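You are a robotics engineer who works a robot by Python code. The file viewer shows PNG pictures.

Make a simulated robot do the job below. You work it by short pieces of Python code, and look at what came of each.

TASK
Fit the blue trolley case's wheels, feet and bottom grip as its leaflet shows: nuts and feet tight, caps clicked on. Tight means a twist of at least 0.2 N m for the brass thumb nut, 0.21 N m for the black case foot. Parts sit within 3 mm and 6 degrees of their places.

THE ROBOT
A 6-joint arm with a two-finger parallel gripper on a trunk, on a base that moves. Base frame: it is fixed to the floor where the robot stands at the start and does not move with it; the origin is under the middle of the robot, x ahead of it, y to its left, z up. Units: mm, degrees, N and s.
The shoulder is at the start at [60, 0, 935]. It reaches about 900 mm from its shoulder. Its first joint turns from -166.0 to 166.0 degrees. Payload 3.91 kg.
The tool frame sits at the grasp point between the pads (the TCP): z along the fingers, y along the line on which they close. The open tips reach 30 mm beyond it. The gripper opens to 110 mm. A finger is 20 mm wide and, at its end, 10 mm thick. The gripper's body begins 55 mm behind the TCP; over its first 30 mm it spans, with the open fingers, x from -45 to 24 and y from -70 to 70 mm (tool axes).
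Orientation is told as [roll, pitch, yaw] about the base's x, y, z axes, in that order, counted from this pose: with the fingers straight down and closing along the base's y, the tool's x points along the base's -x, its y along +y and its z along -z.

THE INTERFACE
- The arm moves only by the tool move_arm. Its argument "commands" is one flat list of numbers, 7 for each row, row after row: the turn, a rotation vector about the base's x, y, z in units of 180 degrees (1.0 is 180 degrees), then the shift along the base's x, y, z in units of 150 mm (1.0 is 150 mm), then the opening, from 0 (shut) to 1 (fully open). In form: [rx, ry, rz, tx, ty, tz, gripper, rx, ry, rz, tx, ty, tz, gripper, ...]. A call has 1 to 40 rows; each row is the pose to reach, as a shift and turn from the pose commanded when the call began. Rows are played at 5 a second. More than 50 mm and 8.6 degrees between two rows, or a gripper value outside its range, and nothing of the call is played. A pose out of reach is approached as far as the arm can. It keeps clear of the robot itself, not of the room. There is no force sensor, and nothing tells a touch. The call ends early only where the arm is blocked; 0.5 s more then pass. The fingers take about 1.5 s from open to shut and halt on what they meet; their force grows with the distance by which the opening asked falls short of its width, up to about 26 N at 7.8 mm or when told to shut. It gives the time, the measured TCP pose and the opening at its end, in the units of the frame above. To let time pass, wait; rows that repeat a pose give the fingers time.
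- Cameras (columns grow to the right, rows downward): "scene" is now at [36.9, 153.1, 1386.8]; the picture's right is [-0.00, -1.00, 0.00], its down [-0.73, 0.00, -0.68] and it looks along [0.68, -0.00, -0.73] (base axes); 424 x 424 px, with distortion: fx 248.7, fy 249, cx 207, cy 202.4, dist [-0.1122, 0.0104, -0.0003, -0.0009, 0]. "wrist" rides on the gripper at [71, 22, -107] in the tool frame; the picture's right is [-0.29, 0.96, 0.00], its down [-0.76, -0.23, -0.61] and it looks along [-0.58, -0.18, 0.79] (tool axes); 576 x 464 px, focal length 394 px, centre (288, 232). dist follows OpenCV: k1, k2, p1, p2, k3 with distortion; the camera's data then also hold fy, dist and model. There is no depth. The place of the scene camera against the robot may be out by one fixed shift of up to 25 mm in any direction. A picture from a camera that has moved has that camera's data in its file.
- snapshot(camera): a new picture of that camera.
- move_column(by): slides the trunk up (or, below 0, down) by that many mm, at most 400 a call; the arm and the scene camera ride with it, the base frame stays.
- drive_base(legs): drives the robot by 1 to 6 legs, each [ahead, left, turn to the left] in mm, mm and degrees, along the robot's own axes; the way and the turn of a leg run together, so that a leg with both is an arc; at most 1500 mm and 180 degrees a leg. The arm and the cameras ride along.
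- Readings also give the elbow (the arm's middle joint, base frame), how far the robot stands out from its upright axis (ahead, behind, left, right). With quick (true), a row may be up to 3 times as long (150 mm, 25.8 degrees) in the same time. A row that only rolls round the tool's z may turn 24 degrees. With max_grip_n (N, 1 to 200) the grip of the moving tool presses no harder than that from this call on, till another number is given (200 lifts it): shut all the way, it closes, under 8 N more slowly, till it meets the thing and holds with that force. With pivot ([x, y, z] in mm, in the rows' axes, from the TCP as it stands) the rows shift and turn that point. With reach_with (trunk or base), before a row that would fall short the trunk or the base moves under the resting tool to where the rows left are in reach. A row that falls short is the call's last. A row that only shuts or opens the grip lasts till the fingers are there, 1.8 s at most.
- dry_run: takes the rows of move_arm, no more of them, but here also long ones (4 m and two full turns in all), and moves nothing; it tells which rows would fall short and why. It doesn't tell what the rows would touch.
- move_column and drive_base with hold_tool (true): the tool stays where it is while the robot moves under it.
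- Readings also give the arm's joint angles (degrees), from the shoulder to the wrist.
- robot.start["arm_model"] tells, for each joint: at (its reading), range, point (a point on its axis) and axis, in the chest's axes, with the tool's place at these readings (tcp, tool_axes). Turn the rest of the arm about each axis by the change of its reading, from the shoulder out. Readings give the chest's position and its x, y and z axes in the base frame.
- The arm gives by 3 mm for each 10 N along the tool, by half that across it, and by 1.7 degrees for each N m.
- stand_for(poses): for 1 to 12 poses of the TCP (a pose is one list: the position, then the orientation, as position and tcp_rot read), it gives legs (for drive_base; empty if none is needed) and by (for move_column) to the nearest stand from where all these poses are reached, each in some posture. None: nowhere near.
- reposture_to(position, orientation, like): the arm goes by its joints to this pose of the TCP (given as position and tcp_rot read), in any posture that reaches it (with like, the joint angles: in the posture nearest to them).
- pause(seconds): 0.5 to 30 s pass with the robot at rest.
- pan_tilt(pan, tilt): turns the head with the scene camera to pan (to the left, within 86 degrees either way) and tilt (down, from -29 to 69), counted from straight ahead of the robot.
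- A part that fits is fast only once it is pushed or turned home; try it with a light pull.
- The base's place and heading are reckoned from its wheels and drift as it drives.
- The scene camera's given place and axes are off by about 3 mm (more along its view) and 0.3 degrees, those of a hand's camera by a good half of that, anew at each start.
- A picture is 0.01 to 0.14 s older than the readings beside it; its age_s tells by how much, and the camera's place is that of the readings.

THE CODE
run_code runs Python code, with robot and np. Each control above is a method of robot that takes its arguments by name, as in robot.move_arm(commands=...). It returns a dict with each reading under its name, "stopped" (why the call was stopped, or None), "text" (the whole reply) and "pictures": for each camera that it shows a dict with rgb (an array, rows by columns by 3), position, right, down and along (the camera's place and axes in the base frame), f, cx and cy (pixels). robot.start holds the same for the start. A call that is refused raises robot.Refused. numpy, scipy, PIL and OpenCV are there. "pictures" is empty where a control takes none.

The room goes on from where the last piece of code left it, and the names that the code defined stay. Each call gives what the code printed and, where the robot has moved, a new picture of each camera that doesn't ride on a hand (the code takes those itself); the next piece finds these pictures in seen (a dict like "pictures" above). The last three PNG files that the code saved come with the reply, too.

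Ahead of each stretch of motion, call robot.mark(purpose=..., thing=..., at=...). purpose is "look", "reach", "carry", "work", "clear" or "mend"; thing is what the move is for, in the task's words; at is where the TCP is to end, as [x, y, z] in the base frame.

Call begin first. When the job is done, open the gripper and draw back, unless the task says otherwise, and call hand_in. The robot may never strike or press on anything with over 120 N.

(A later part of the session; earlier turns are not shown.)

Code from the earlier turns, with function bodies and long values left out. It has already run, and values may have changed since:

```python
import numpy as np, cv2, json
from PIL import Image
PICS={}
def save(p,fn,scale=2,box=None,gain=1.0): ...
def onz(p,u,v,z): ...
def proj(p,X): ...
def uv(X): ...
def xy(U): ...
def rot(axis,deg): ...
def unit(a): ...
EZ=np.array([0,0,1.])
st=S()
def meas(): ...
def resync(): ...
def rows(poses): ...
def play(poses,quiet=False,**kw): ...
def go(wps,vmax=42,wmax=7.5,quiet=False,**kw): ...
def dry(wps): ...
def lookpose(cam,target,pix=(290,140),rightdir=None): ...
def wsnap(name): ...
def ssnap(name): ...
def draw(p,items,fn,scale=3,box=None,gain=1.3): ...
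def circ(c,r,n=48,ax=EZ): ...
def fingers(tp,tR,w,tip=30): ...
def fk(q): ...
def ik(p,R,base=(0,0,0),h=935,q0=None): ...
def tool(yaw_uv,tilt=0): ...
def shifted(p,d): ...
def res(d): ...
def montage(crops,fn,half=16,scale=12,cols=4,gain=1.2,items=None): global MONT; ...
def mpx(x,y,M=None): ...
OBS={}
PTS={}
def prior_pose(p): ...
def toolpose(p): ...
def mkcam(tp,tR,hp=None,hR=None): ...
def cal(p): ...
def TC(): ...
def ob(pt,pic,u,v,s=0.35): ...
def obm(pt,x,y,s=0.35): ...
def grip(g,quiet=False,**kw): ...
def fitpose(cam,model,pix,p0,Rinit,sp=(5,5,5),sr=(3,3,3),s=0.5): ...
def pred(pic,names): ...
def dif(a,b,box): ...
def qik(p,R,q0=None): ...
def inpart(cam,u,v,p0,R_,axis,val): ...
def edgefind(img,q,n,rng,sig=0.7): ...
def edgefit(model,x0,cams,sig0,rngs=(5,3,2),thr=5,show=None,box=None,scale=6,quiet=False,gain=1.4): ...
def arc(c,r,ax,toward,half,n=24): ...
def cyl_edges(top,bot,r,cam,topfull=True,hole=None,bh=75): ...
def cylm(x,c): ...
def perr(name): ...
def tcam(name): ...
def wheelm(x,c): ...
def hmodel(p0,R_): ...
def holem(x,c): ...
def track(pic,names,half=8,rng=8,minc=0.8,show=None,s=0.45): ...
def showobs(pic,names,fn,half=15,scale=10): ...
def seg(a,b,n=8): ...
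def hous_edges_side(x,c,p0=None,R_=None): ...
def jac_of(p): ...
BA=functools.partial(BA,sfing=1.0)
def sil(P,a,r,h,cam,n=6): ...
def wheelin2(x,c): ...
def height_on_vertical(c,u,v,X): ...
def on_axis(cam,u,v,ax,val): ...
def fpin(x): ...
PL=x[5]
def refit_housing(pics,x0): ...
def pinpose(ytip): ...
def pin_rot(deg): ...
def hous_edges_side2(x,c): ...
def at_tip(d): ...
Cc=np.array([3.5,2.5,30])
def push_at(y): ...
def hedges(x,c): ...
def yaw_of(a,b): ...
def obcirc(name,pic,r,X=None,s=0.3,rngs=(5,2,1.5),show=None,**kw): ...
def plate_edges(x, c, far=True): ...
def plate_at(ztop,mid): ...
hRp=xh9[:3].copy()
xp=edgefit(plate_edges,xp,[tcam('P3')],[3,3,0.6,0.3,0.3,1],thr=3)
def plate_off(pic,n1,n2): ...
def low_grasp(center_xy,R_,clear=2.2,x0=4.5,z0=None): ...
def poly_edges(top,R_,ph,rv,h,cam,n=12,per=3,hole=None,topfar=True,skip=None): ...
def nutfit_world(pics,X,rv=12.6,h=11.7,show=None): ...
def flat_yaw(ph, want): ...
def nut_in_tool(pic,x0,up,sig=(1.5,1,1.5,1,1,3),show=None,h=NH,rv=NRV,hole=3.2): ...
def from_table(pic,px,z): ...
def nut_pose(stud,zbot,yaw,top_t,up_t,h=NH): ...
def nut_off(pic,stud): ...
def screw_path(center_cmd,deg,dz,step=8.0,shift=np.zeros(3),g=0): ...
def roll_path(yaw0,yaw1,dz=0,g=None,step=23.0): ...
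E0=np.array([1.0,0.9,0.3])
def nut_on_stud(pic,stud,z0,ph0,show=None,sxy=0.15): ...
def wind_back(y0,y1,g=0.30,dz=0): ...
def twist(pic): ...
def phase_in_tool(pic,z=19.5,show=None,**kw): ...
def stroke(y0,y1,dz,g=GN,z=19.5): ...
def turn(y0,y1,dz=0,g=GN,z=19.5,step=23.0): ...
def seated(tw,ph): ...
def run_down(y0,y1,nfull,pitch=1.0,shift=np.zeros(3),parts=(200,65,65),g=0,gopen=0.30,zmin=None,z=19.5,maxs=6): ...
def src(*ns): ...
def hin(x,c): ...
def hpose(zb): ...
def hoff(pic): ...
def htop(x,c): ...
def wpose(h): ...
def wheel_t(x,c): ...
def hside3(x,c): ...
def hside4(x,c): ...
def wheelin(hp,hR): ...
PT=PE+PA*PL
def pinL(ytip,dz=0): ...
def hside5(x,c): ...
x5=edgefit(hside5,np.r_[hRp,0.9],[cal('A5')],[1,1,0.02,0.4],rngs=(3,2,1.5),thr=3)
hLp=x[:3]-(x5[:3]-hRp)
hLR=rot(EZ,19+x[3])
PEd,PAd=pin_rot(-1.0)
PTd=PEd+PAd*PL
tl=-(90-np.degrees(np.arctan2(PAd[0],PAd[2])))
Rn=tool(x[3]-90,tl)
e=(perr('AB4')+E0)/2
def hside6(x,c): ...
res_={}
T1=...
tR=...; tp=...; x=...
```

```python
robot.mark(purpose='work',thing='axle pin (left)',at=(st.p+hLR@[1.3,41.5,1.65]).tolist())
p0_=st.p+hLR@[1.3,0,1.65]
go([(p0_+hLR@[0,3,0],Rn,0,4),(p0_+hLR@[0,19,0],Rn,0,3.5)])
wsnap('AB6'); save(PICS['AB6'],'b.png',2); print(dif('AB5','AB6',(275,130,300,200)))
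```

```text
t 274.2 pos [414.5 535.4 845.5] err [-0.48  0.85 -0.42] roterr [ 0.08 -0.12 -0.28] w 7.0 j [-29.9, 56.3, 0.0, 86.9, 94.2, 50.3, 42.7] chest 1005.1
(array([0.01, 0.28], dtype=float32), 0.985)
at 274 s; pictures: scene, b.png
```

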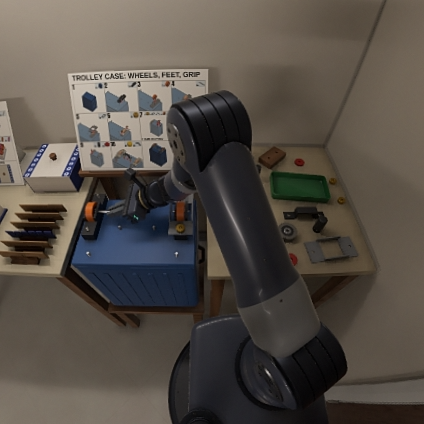

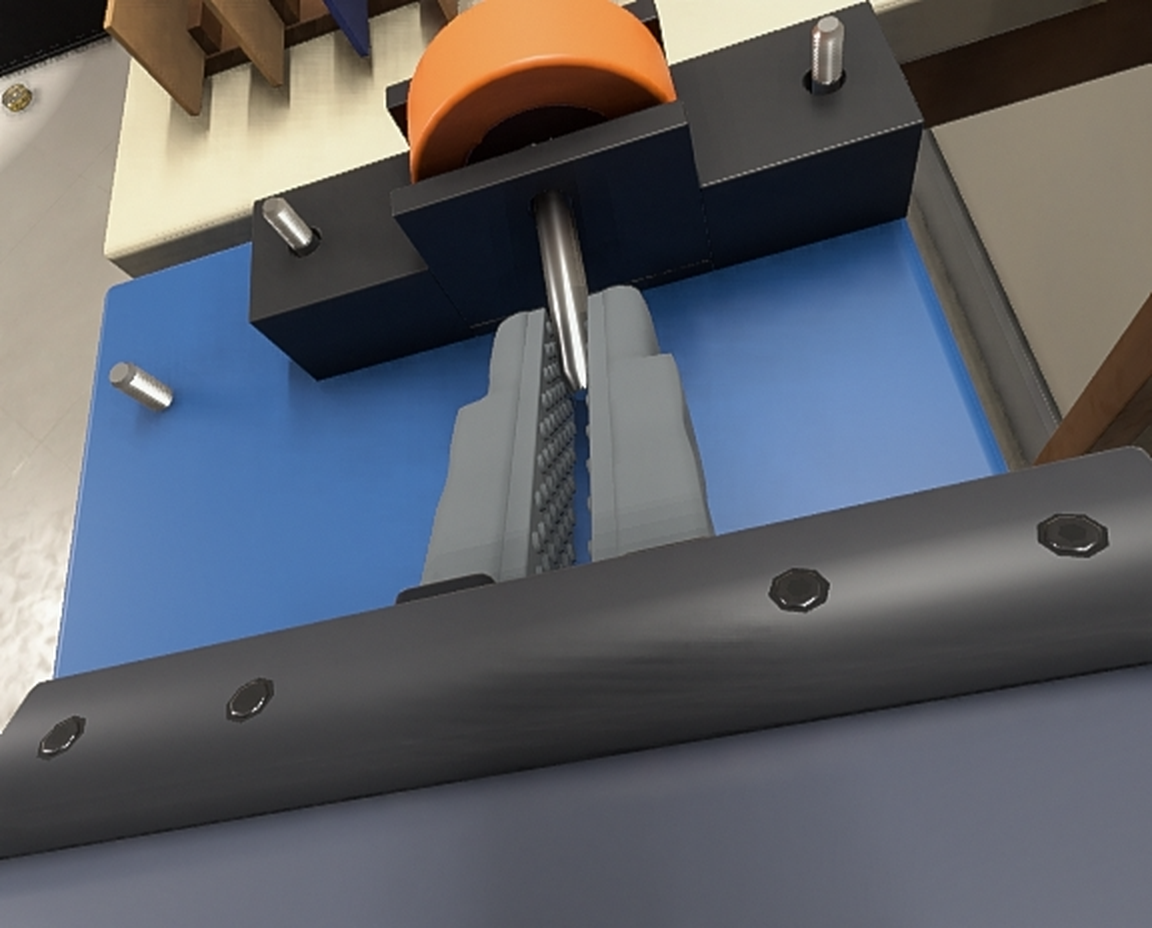

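```python
def hfit(pic,sel=None,show=None,h0=None):
    h0=hLp if h0 is None else h0
    mdl=(lambda x,c:[L for i,L in enumerate(hside6(x,c)) if sel is None or i in sel])
    x=edgefit(mdl,np.r_[h0[:2],800.4,0.75,47.25,29.2,36.83,18.9],[cal(pic)],[2,2,2,0.3,.01,.01,.01,0.01],rngs=(4,2,1.5),thr=2.5,show=show,gain=1.8)
    R_=rot(EZ,19+x[3]); return x[:3]+R_@[0,-x[7],x[6]],R_,x
hole,R_,x=hfit('AB6',range(15)); tp,tR=toolpose(PICS['AB6']); t=R_.T@(tp+tR@PTd-hole); print(t,uv(x[:3]))
d=R_@np.array([np.clip(0.3-t[0],-.6,.6),35.2-t[1],np.clip(-0.1-t[2],-.6,.8)])
go([(st.p+d,Rn,0,4)])
wsnap('AB7'); save(PICS['AB7'],'b.png',2); print(dif('AB6','AB7',(280,165,300,200)))
```

```text
edgefit [388.84 607.   800.61   0.8   47.25  29.2   36.83  18.9 ] n 108 med 0.18 inl 0.96
[ 0.25 11.14 -0.71] [565.28 447.33 800.61]
t 276.1 pos [408.7 556.8 847.1] err [ 1.82 -0.41  0.57] roterr [-0.03 -0.11 -0.09] w 7.0 j [-32.4, 57.2, 0.0, 84.0, 94.5, 48.6, 45.2] chest 1005.1
(array([-0.  ,  0.04], dtype=float32), 1.0)
at 276 s; pictures: scene, b.png
```

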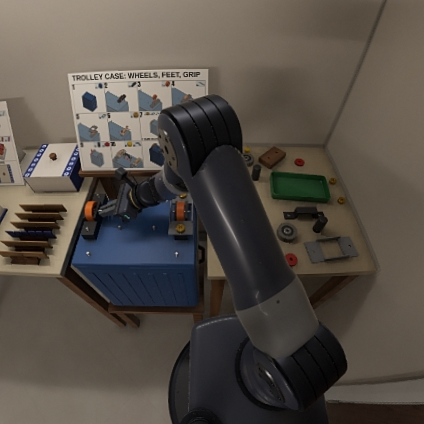

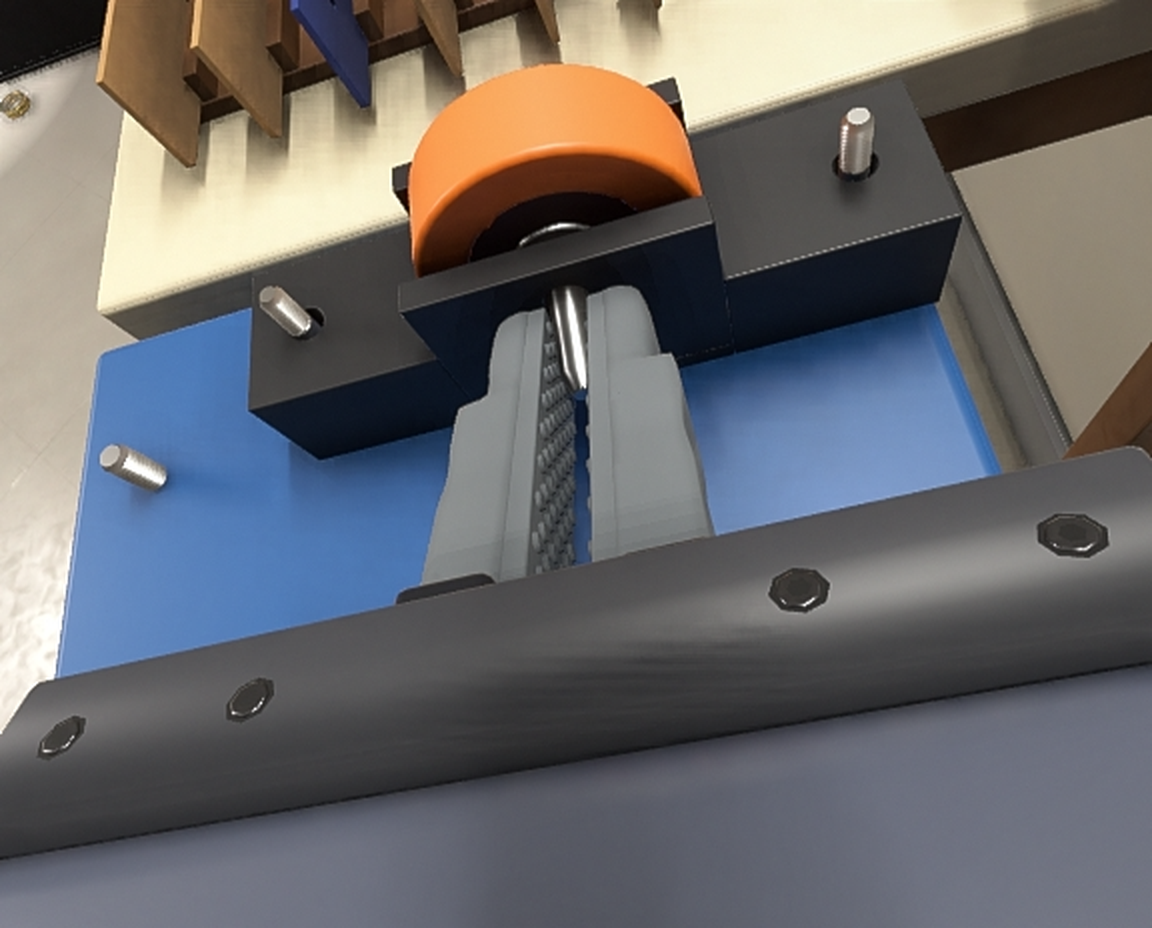

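```python
track('AB6',['fLt','sL1t'],minc=0.8); track('AB7',['fLt','sL1t'],minc=0.8); BA(only=['sL','fL'])
hole,R_,x=hfit('AB7',[0,1,2,3,4,5,6,8,10,13,14],show='a.png'); tp,tR=toolpose(PICS['AB7'])
hLp=x[:3].copy(); hLR=R_
pe=R_.T@(tp+tR@PEd-hLp); print('pin end in housing',pe,uv(hLp),'want y',-PL/2,perr('AB7'),Cc)
er=perr('AB7')
def pushL(y): return hLp+hLR@[pe[0],y,pe[2]-0.3]-Rn@Cc-er
print(uv(st.p),uv(pushL(pe[1]-4)),uv(pushL(-PL/2-0.8)))
```

```text
trk AB6 fLt 0.97 [ 1.  -1.5] AB4 
  trk AB6 sL1t 0.81 [-0.25 -2.5 ] AB4 
  trk AB7 fLt 0.92 [0.75 1.  ] WB4 
  trk AB7 sL1t 0.94 [1.25 1.  ] WB5 
HE [ 2.33 -0.41 -2.16  0.04  0.01  0.01] f -0.0 dq [-0.  0.  0. -0. -0.  0.] fing [-0.21  0.73 -0.77] chi2 213.9 px 0.17 tool px 0.85 pose rms [0.43 0.41 0.35 0.01 0.02 0.02]
  fLt [439.58 434.95 815.49] [0.27 0.22 0.27]
  sL2t [503.47 445.62 843.86] [0.18 0.21 0.24]
  sL1t [627.48 447.12 843.96] [0.18 0.26 0.25]
edgefit [389.61 607.51 800.64   0.58  47.25  29.2   36.83  18.9 ] n 76 med 0.24 inl 0.88
pin end in housing [  0.27 -40.51  37.15] [566.17 447.57 800.64] want y -28.088403385249347 [0.98 0.66 0.63] [ 3.5  2.5 30. ]
[566.12 394.38 846.53] [563.6  374.72 848.16] [563.44 390.34 848.16]
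at 276 s; pictures: a.png
```

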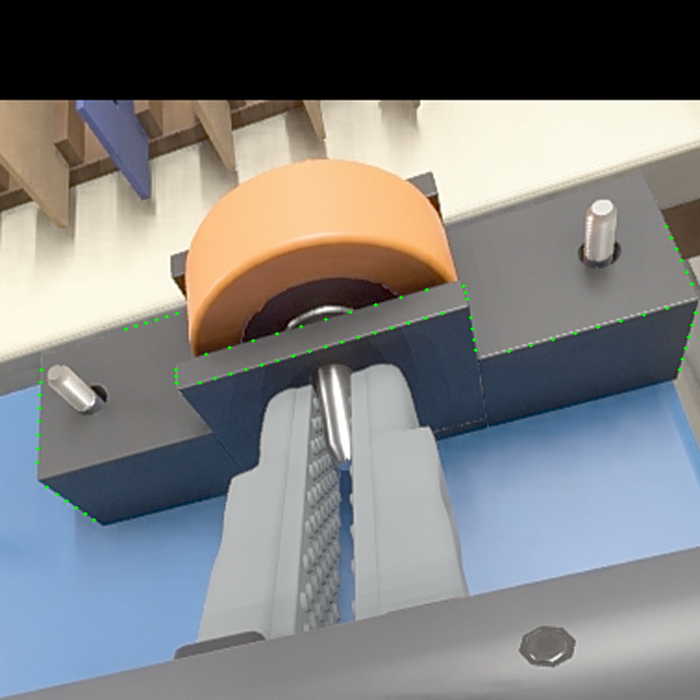

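```python
robot.mark(purpose='work',thing='axle pin (left)',at=pushL(-PL/2-1.1).tolist())
grip(0.125,quiet=True)
go([(st.p+hLR@[0,-16,0],Rn,0.125,9),(pushL(pe[1]-5),Rn,0.125,6)],quiet=True)
grip(0,quiet=True)
go([(pushL(-PL/2-1.1),Rn,0,3.5)])
wsnap('AB8')
robot.mark(purpose='clear',thing='axle pin (left)',at=(st.p+hLR@[0,-25,12]).tolist())
go([(st.p+hLR@[0,-8,0],Rn,0.04,8),(st.p+hLR@[0,-25,12],Rn,0.2,15)])
wsnap('AB9')
Image.fromarray(np.hstack([PICS[n]['rgb'][:300,100:480] for n in('AB8','AB9')])).resize((1520,600)).save('a.png')
```

```text
t 280.1 pos [407.1 552.2 849.2] err [ 1.34 -0.03  1.04] roterr [-0.14 -0.1  -0.1 ] w 0.1 j [-32.2, 56.5, 0.0, 85.2, 94.7, 48.6, 44.7] chest 1005.1
t 281.3 pos [415.2 528.6 862.3] err [ 1.06 -0.08  2.14] roterr [-0.28  0.   -0.04] w 22.6 j [-29.5, 53.7, 0.0, 88.2, 92.4, 50.3, 44.8] chest 1005.1
at 281 s; pictures: scene, a.png
```

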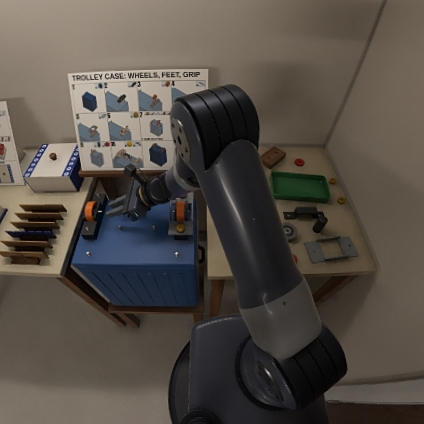

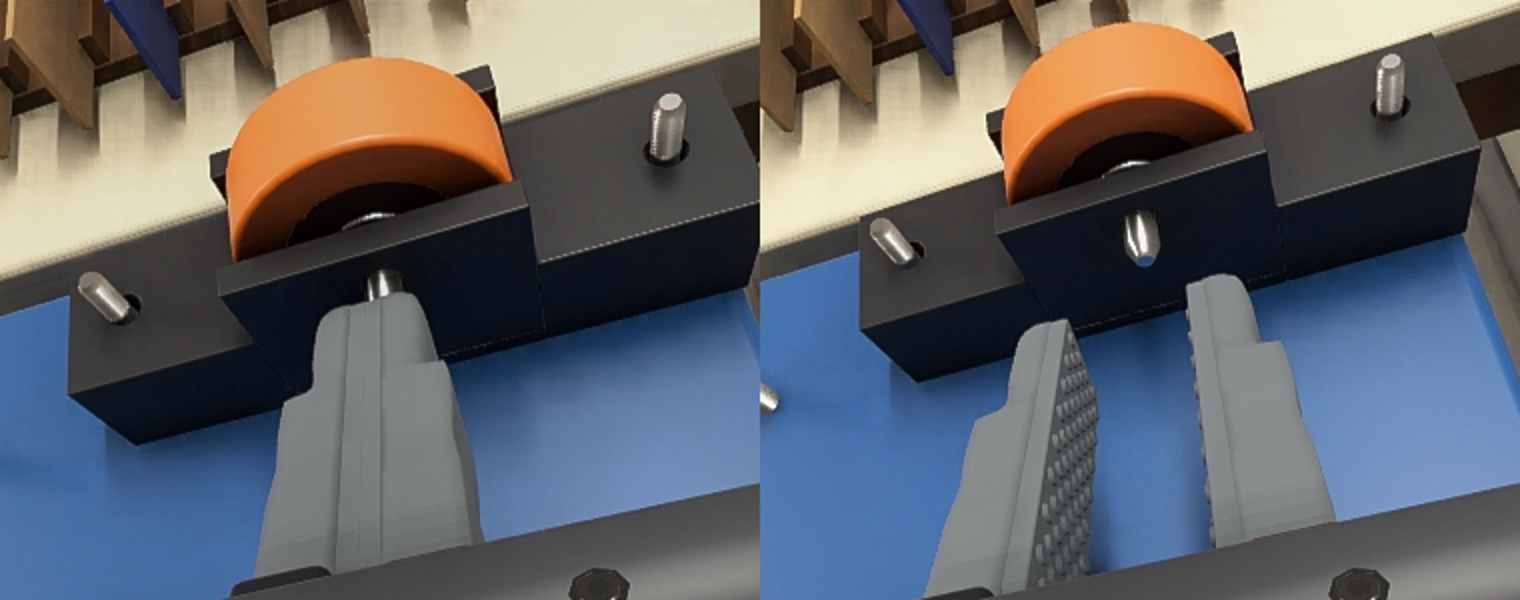

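```python
track('AB9',['fLt','sL1t'],minc=0.8)
montage([('AB9',292,125),('A9',288,125)],'a.png',half=24,scale=12,cols=2,gain=1.5)
holeL,RL_,xl=hfit('AB9',range(15)); holeR,RR_,xr=hfit('A9',range(15),h0=hRp)
print(uv(xl[:3]),uv(xr[:3]))
```

```text
trk AB9 fLt 0.97 [0.75 0.  ] AB6 
  trk AB9 sL1t 0.84 [0.75 0.75] AB7 
edgefit [389.81 607.28 800.44   0.72  47.25  29.2   36.83  18.9 ] n 106 med 0.17 inl 0.94
edgefit [480.59 353.67 800.34   0.75  47.25  29.2   36.83  18.9 ] n 107 med 0.2 inl 0.93
[566.29 447.28 800.44] [569.55 177.94 800.34]
at 281 s; pictures: a.png
```

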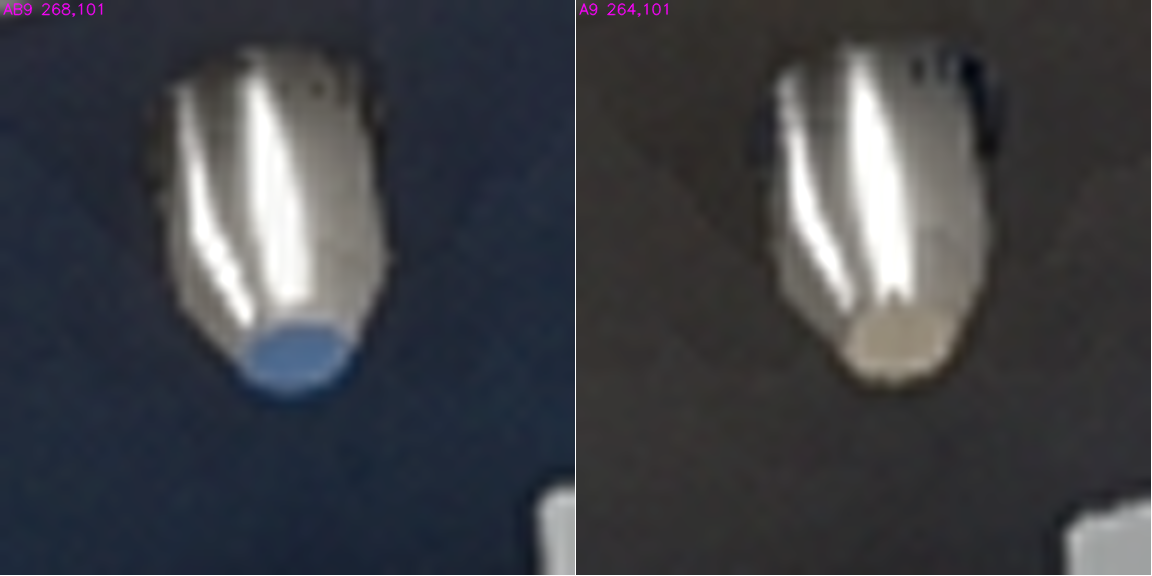

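```python
hLp=xl[:3].copy(); hLR=RL_
print([ (n,uv(PICS[n]['cp']).round(1).tolist(),PICS[n]['gw']) for n in('P1','P2','P3','P4','P5','P6')], xp)
cB=(PTS['plB_h1']+PTS['plB_h2'])/2; yB=yaw_of(PTS['plB_h1'],PTS['plB_h2']); Rb=tool(yB)
pb=cB+Rb[:,0]*12; pb[2]=813; print(uv(pb),yB)
robot.mark(purpose='reach',thing='retaining plate (left)',at=pb.tolist())
wp=[(xy([562,325,925]),tool(-89,-52),0.3),(xy([545,150,945]),tool(-87,-28),0.5),(xy([480,-150,930]),tool(-83,-4),0.75),(pb+[0,0,62]-E0,Rb,0.78,30)]
dry(wp); go(wp)
wsnap('PB1'); save(PICS['PB1'],'a.png',2)
```

```text
[('P1', [605.7, -16.1, 854.8], 85.9), ('P2', [605.0, -16.9, 812.8], 67.1), ('P3', [557.9, 176.8, 902.1], 67.1), ('P4', [558.5, 176.3, 879.1], 67.1), ('P5', [558.1, 176.8, 860.3], 67.1), ('P6', [552.0, 168.0, 925.0], 80.2)] [-10.78  -0.64  26.71   0.87   0.26   0.73]
[ 468.55 -261.79  813.  ] -82.4951368607246
19 every row is in reach
t 286.4 pos [529.5 -96.3 875.8] err [ 2.25 -0.42  1.1 ] roterr [-0.09 -0.04  0.2 ] w 85.1 j [36.0, 29.7, 0.0, 104.2, -0.1, 46.1, 46.2] chest 1004.4
at 286 s; pictures: scene, a.png
```

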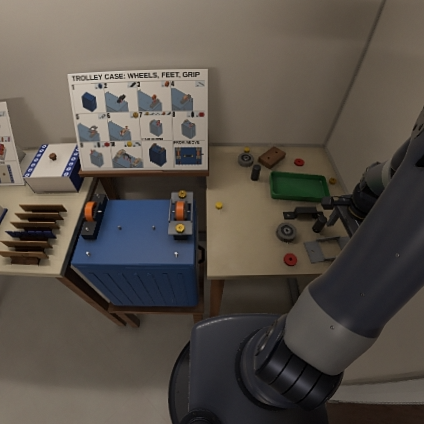

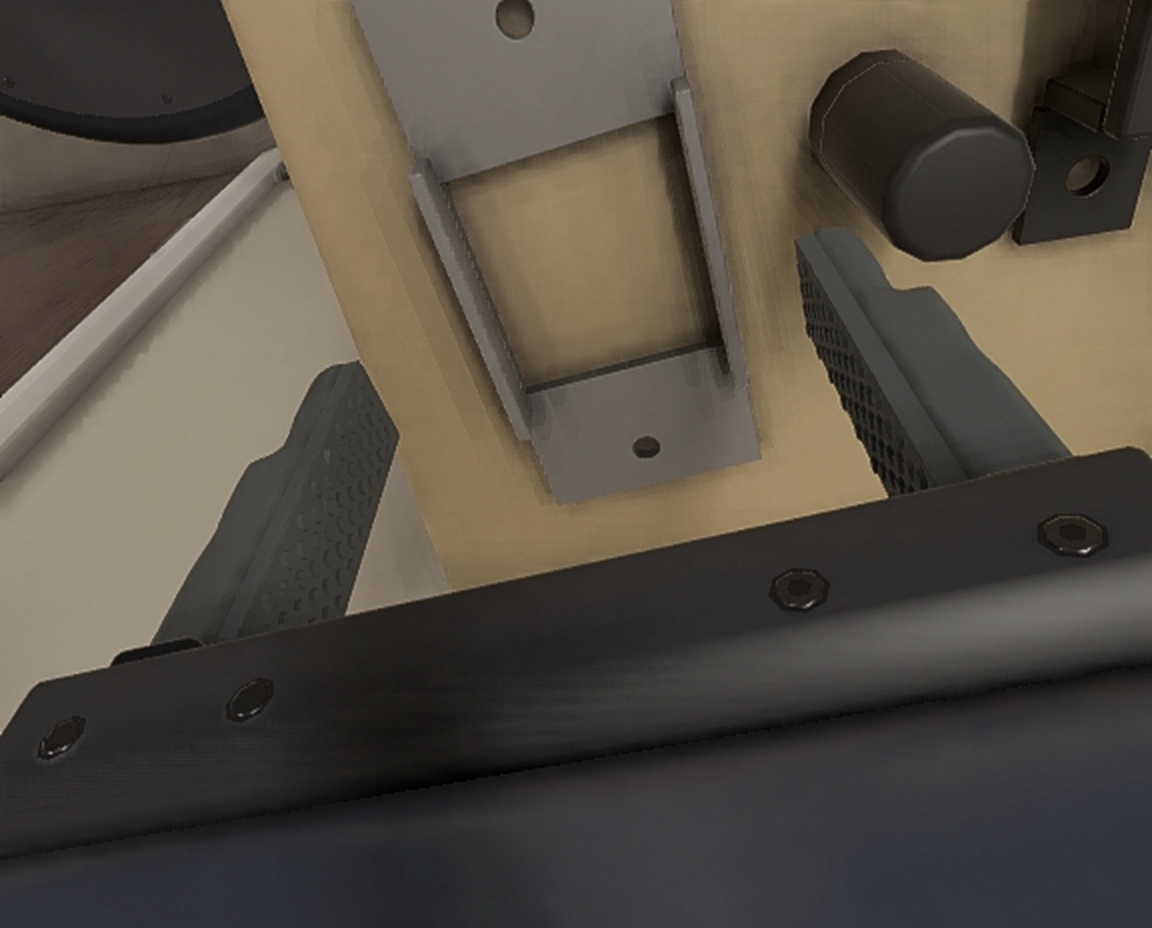

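```python
obcirc('plB_h1','PB1',4.38,X=onz(cal('PB1'),515/2,17/2,784.1)); obcirc('plB_h2','PB1',4.38,X=onz(cal('PB1'),646/2,447/2,784.1))
ob('grip_c','PB1',1020/2,245/2,0.6)
BA(only=['plB','grip'])
cB=(PTS['plB_h1']+PTS['plB_h2'])/2; yB=yaw_of(PTS['plB_h1'],PTS['plB_h2']); print(uv(cB),yB,perr('PB1'))
c=cal('PB1'); print('grip hole',uv(onz(c,1086/2,176/2,784.5)))
for z in(835,840,845): print(z,uv(onz(c,962/2,190/2,z)))
xf=edgefit(cylm,[*xy([542.6,-246.7,0])[:2],13.6,840,780],[c],[3,3,1,3,0.2],rngs=(8,5,3,2),show='a.png'); print(uv(np.r_[xf[:2],xf[3]]))
```

```text
circ plB_h1 PB1 r 4.38 dpx [0.05 0.29]
  circ plB_h2 PB1 r 4.27 dpx [0.22 0.35]
HE [ 2.31 -0.39 -2.12  0.05  0.01  0.01] f -0.0 dq [-0. -0.  0. -0. -0.  0.] fing [-0.21  0.72 -0.75] chi2 218.0 px 0.17 tool px 0.83 pose rms [0.43 0.41 0.35 0.01 0.02 0.02]
  grip_c [ 582.16 -284.48  784.91] [0.29 0.54 0.68]
  plB_c [ 513.88 -345.18  784.33] [0.29 0.59 0.43]
  plB_h1 [ 462.01 -212.26  784.23] [0.33 0.37 0.46]
  plB_h2 [ 478.4  -335.25  784.42] [0.32 0.42 0.38]
[ 470.21 -273.76  784.33] -82.413837044819 [1.21 0.33 0.84]
grip hole [ 595.51 -268.82  784.5 ]
835 [ 543.93 -247.11  835.  ]
840 [ 541.8  -245.09  840.  ]
845 [ 539.67 -243.07  845.  ]
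edgefit [592.7  -56.57  13.6  837.6  780.  ] n 66 med 0.51 inl 0.76
[ 541.99 -246.45  837.6 ]
at 286 s; pictures: a.png
```

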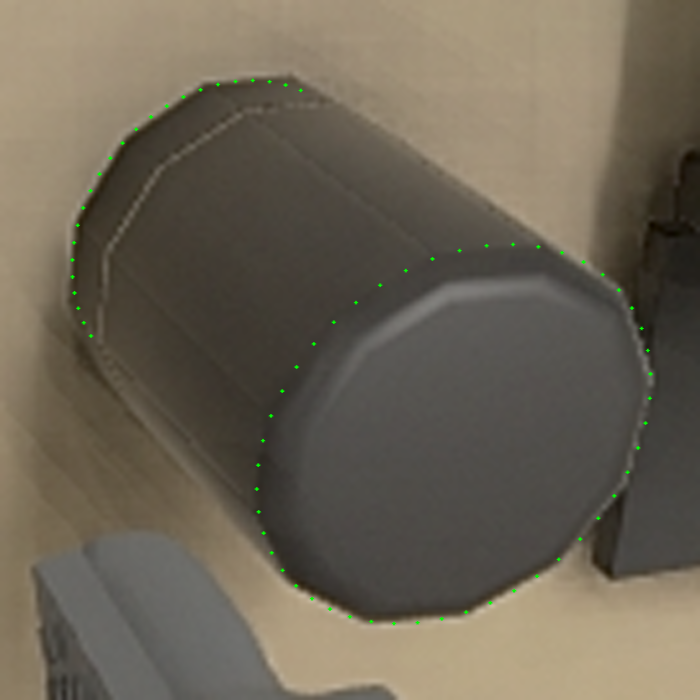

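```python
gw=PICS['PB1']['gw']
for px in((797,240),(818,229),(858,238),(886,287),(932,288),(975,345),(1020,395),(1070,455)):
    for xx in(10,13):
        X=on_axis(TC(),px[0]/2,px[1]/2,0,xx); print(px,xx,(X-[0,gw/2,0]).round(1),end='   ')
    print()
Rb=tool(yB); pb=cB+Rb[:,0]*12; pb[2]=813
print(Rb.T@(np.r_[xf[:2],840]-pb))
```

```text
(797, 240) 10 [10.   1.2 28.1]   (797, 240) 13 [13.   0.2 21.6]   
(818, 229) 10 [10.   5.4 30.2]   (818, 229) 13 [13.   4.2 23.6]   
(858, 238) 10 [10.  10.4 22.3]   (858, 238) 13 [13.   8.9 16.1]   
(886, 287) 10 [10.   9.3  3.3]   (886, 287) 13 [13.   7.9 -2. ]   
(932, 288) 10 [10.  14.8 -0.5]   (932, 288) 13 [13.  13.1 -5.6]   
(975, 345) 10 [ 10.   14.3 -17.5]   (975, 345) 13 [ 13.   12.7 -21.9]   
(1020, 395) 10 [ 10.   14.7 -29.9]   (1020, 395) 13 [ 13.   13.  -33.6]   
(1070, 455) 10 [ 10.   14.7 -41.7]   (1070, 455) 13 [ 13.   13.  -44.9]   
[  5.59  74.76 -27.  ]
at 286 s; pictures: none, as the robot has not moved
```

```python
e=(perr('PB1')+E0)/2
go([(pb-e+[0,0,45],Rb,0.72,14),(pb-e+[0,0,12],Rb,0.72,18),(pb-e,Rb,0.72,8)])
play([(st.p,st.R,0)]*3)
wsnap('PB2'); save(PICS['PB2'],'a.png',2)
xq=edgefit(plate_edges,[-12,0,28.7,0,0,0],[tcam('PB2')],[2,1,1.5,0.5,0.5,1],rngs=(5,3,1.5))
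```

```text
t 287.8 pos [531.2 -94.3 813.4] err [3.96 1.34 0.97] roterr [-0.09 -0.04  0.11] w 79.6 j [35.9, 38.4, 0.0, 105.6, -0.1, 36.0, 46.3] chest 1004.4
t 289.0 pos [529.9 -95.  813.7] err [2.66 0.64 1.27] roterr [-0.13  0.04  0.11] w 67.3 j [35.9, 38.4, 0.0, 105.5, -0.2, 36.2, 46.5] chest 1004.4
edgefit [-11.78  -0.33  29.55   0.16   0.07   0.53] n 72 med 0.22 inl 0.94
at 289 s; pictures: scene, a.png
```

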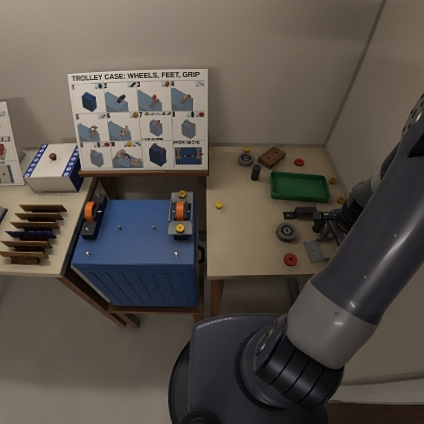

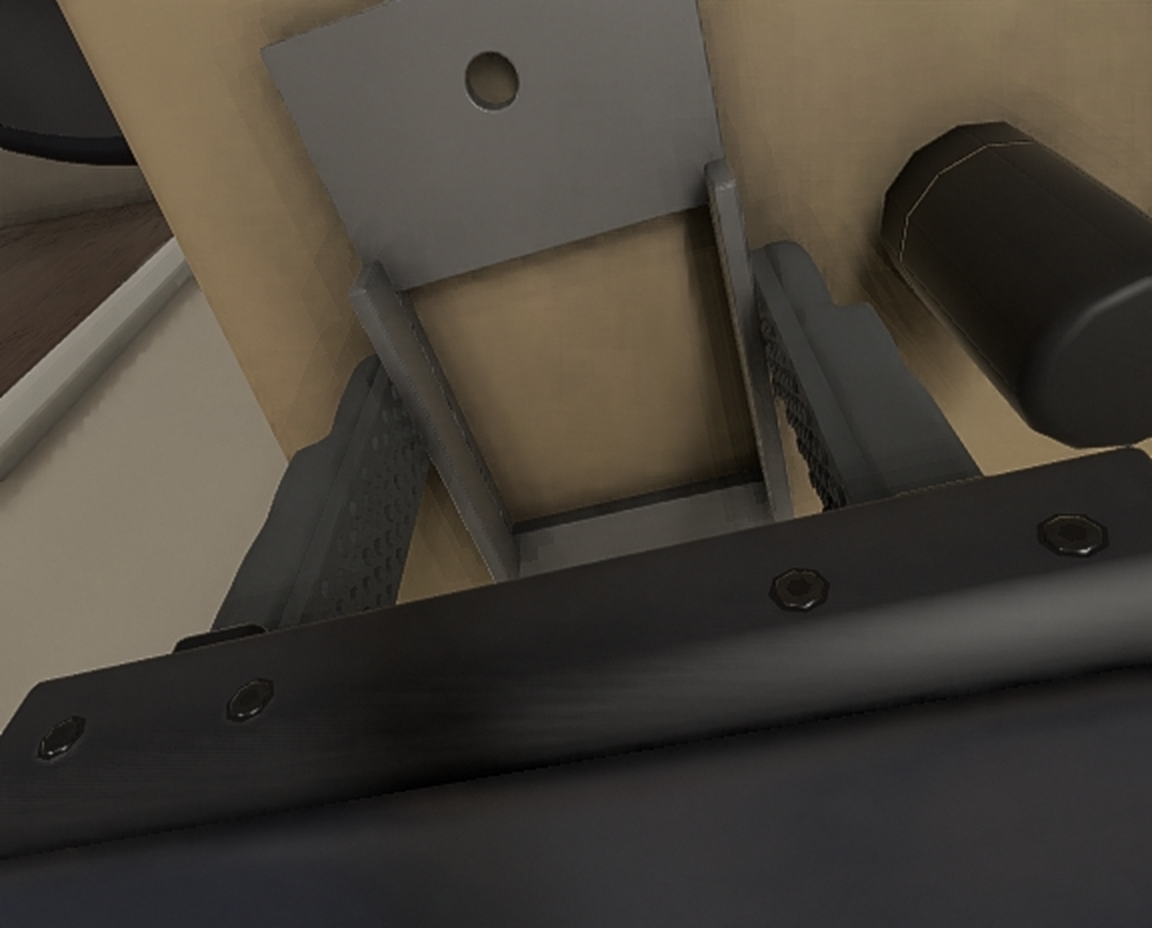

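```python
cL=(PTS['sL1t']+PTS['sL2t'])/2; yL=yaw_of(PTS['sL2t'],PTS['sL1t'])
Rp=tool(yL)@rot([0,0,1],0.5).T; xp=xq.copy()
pP=np.r_[cL[:2],877]-Rp@xp[:3]
robot.mark(purpose='carry',thing='retaining plate (left)',at=(pP+[0,0,-43]).tolist())
wp=[(st.p+[0,0,6],Rb,0,3.5),(st.p+[0,0,25],Rb,0,14),(st.p+xy([-2,6,72]),Rb,0,28),(xy([480,-130,925]),tool(-62),0),(xy([515,130,932]),tool(-28),0),(xy([548,380,930]),tool(-2),0),(pP-E0+[0,0,12],Rp,0,28),(pP-E0,Rp,0,12)]
dry(wp); go(wp)
wsnap('PB3'); save(PICS['PB3'],'a.png',2)
xp=edgefit(plate_edges,xq,[tcam('PB3')],[2,1,1.5,0.5,3,1],rngs=(5,3,1.5),show='b.png')
```

```text
25 every row is in reach
t 295.0 pos [377.9 601.  907.4] err [ 0.72 -0.49  1.15] roterr [ 0.21  0.29 -0.3 ] w 67.2 j [-51.5, 59.4, 0.0, 43.3, 0.4, 77.1, 50.2] chest 1004.7
edgefit [-11.69   0.05  29.29  -0.24   0.31   0.36] n 71 med 0.2 inl 0.83
at 295 s; pictures: scene, a.png, b.png
```

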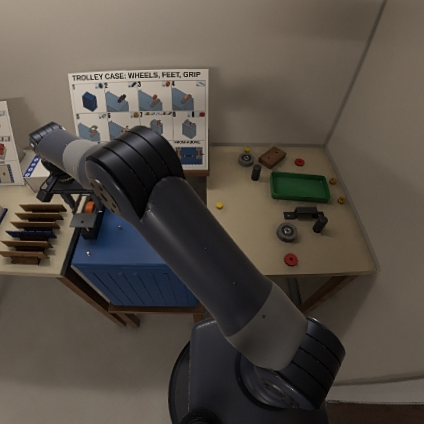

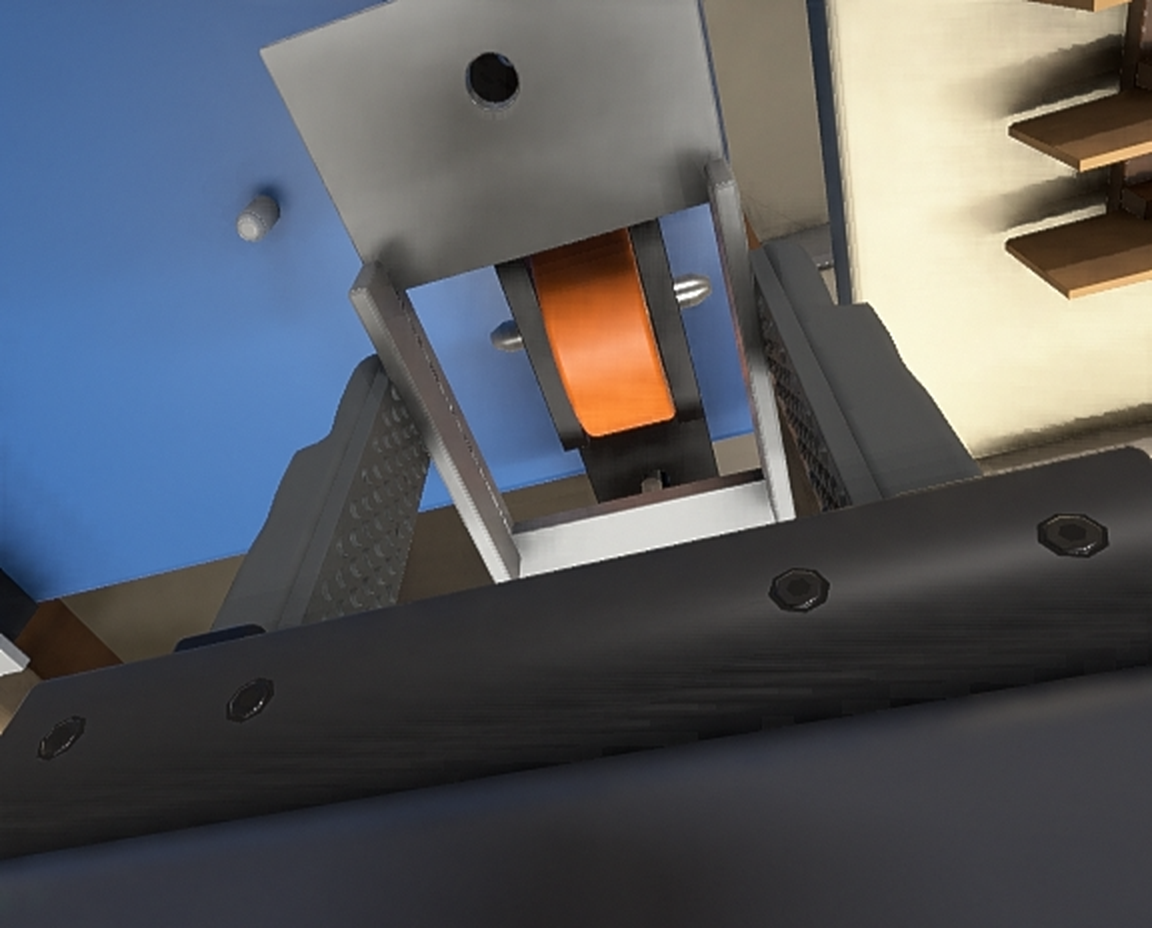

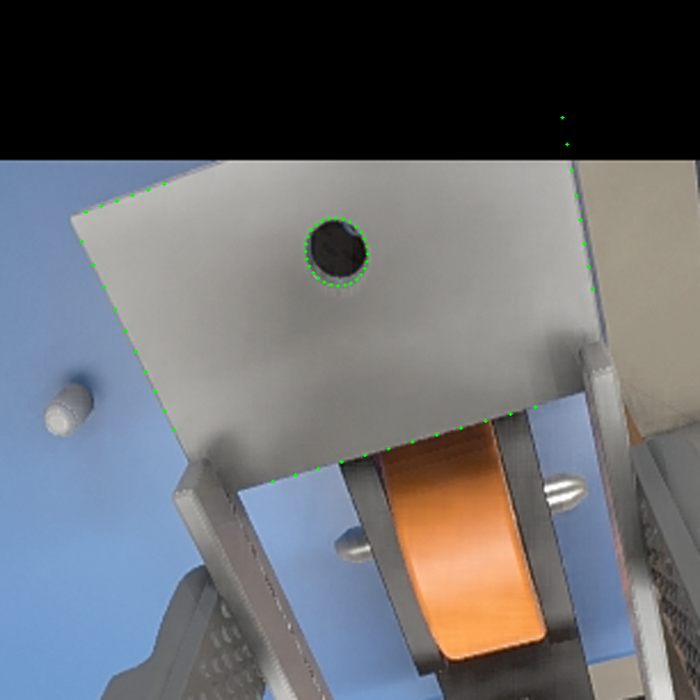

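```python
track('PB3',['gLt'],minc=0.8); BA(only=['sL','gL'])
o=plate_off('PB3','sL2t','sL1t')
tp,tR=toolpose(PICS['PB3']); c=cal('PB3'); Rq_=tR@rot([0,0,1],xp[5])
for px in((492,339),(711,287)):
    X=onz(c,px[0]/2,px[1]/2,836.2); print('pin end',uv(X),Rq_.T@(X-(tp+tR@xp[:3])))
print('housing in plate',Rq_.T@(hLp-(tp+tR@xp[:3])),perr('PB3'))
```

```text
trk PB3 gLt 0.97 [-0.75  0.  ] HA5 
HE [ 2.3  -0.39 -2.12  0.05  0.01  0.01] f -0.0 dq [-0. -0.  0. -0. -0.  0.] fing [-0.21  0.72 -0.75] chi2 218.3 px 0.16 tool px 0.83 pose rms [0.42 0.4  0.34 0.01 0.02 0.02]
  gLt [528.57 362.92 814.44] [0.16 0.19 0.23]
  sL2t [503.48 445.6  843.83] [0.17 0.21 0.24]
  sL1t [627.47 447.1  843.92] [0.17 0.26 0.24]
holes - studs [array([-1.51,  0.02, 33.59]), array([-1.41, -0.21, 33.08])]
pin end [565.83 419.22 836.2 ] [ -1.68 -27.27  40.86]
pin end [567.13 475.45 836.2 ] [-3.55 28.94 41.16]
housing in plate [-2.54  0.59 76.77] [ 0.01 -0.08  0.29]
at 295 s; pictures: none, as the robot has not moved
```

```python
pc=st.p+xy([0.3-o[0],0.45-o[1],0])
go([(pc+[0,0,-8],Rp,0,9),(pc+[0,0,-26],Rp,0,9)])
wsnap('PB4'); save(PICS['PB4'],'a.png',2)
track('PB4',['gLt'],minc=0.8); BA(only=['gL'])
xp=edgefit(plate_edges,xp,[tcam('PB4')],[2,1,1.5,0.5,3,1],rngs=(3,1.5))
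o=plate_off('PB4','sL2t','sL1t')
```

```text
t 296.2 pos [379.4 602.3 879.9] err [ 0.74 -0.28 -0.35] roterr [ 0.09  0.35 -0.3 ] w 67.2 j [-51.3, 61.5, 0.0, 44.0, 0.4, 74.4, 50.1] chest 1004.7
  trk PB4 gLt 0.97 [-0.5 -0.5] HA5 
HE [ 2.3  -0.39 -2.12  0.05  0.01  0.01] f -0.0 dq [-0. -0.  0. -0. -0.  0.] fing [-0.21  0.72 -0.76] chi2 218.6 px 0.16 tool px 0.83 pose rms [0.42 0.4  0.34 0.01 0.02 0.02]
  gLt [528.56 362.91 814.44] [0.16 0.19 0.23]
edgefit [-11.62   0.23  29.12  -0.53   0.38   0.2 ] n 72 med 0.23 inl 0.85
holes - studs [array([0.6 , 0.37, 7.52]), array([0.69, 0.44, 6.88])]
at 296 s; pictures: scene, a.png
```

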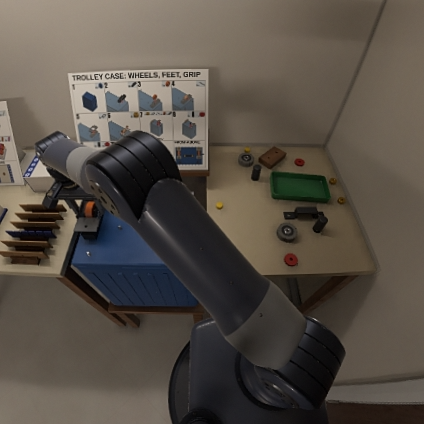

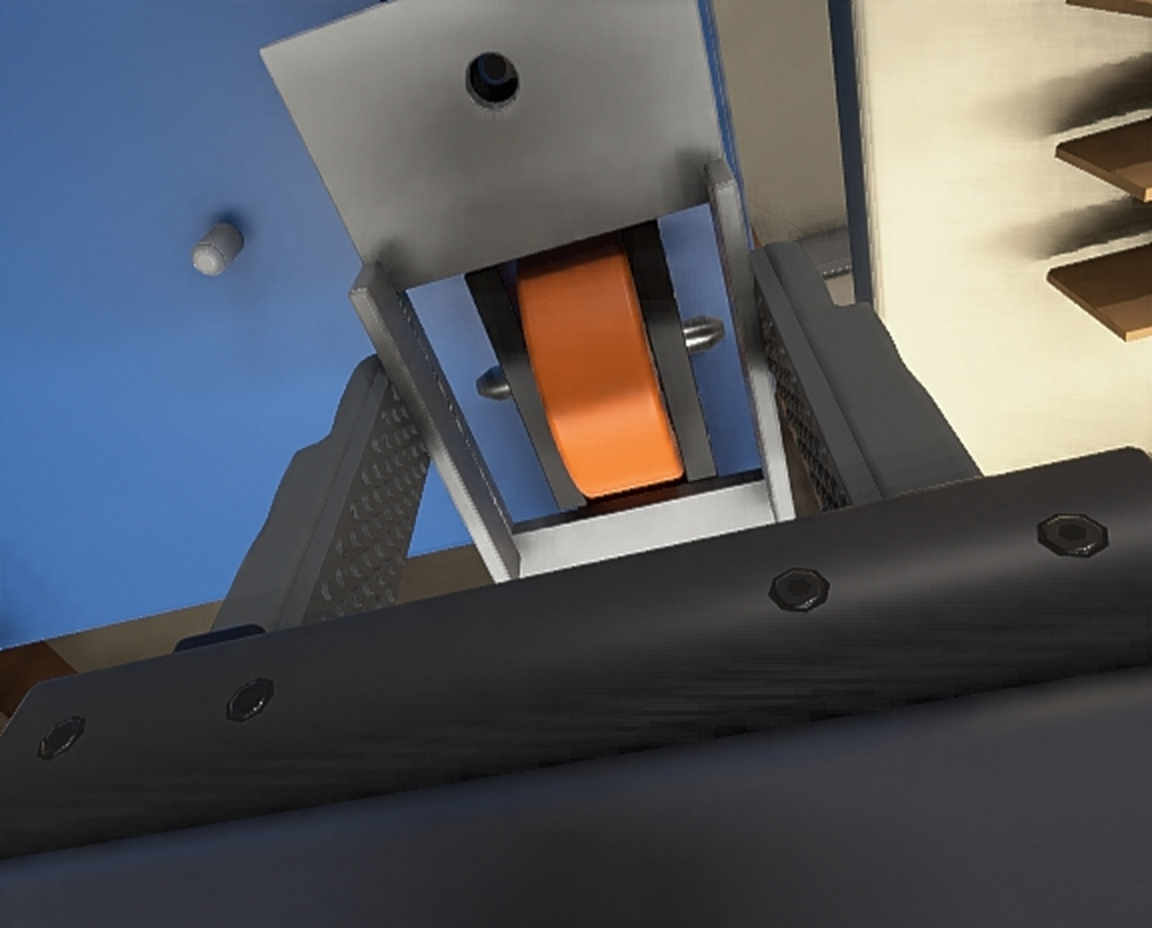

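```python
dz=833.7-(843.87+o[2]); print(dz)
go([(st.p+xy([-0.3,0,dz]),Rp,0,4)])
wsnap('PB5'); save(PICS['PB5'],'a.png',2)
xp5=edgefit(plate_edges,xp,[tcam('PB5')],[2,1,1.5,0.5,3,1],rngs=(3,1.5))
track('PB5',['gLt'],minc=0.8); BA(only=['gL']); xp=xp5; o=plate_off('PB5','sL2t','sL1t')
```

```text
-17.373486574664412
t 297.6 pos [380.1 602.2 864.2] err [ 1.73 -0.29  1.33] roterr [ 0.06  0.13 -0.3 ] w 67.3 j [-51.4, 62.6, 0.0, 44.6, 0.2, 72.5, 50.2] chest 1004.8
edgefit [-11.66   0.17  29.18  -0.22   0.35   0.34] n 65 med 0.26 inl 0.89
  trk PB5 gLt 0.98 [-1.75  0.  ] PB4 
HE [ 2.29 -0.38 -2.12  0.05  0.01  0.  ] f -0.0 dq [-0.  0.  0. -0. -0.  0.] fing [-0.21  0.71 -0.77] chi2 220.1 px 0.16 tool px 0.83 pose rms [0.42 0.4  0.34 0.01 0.02 0.02]
  gLt [528.54 362.85 814.48] [0.16 0.18 0.22]
holes - studs [array([ 0.64,  0.61, -8.95]), array([ 0.75,  0.34, -9.08])]
at 298 s; pictures: scene, a.png
```

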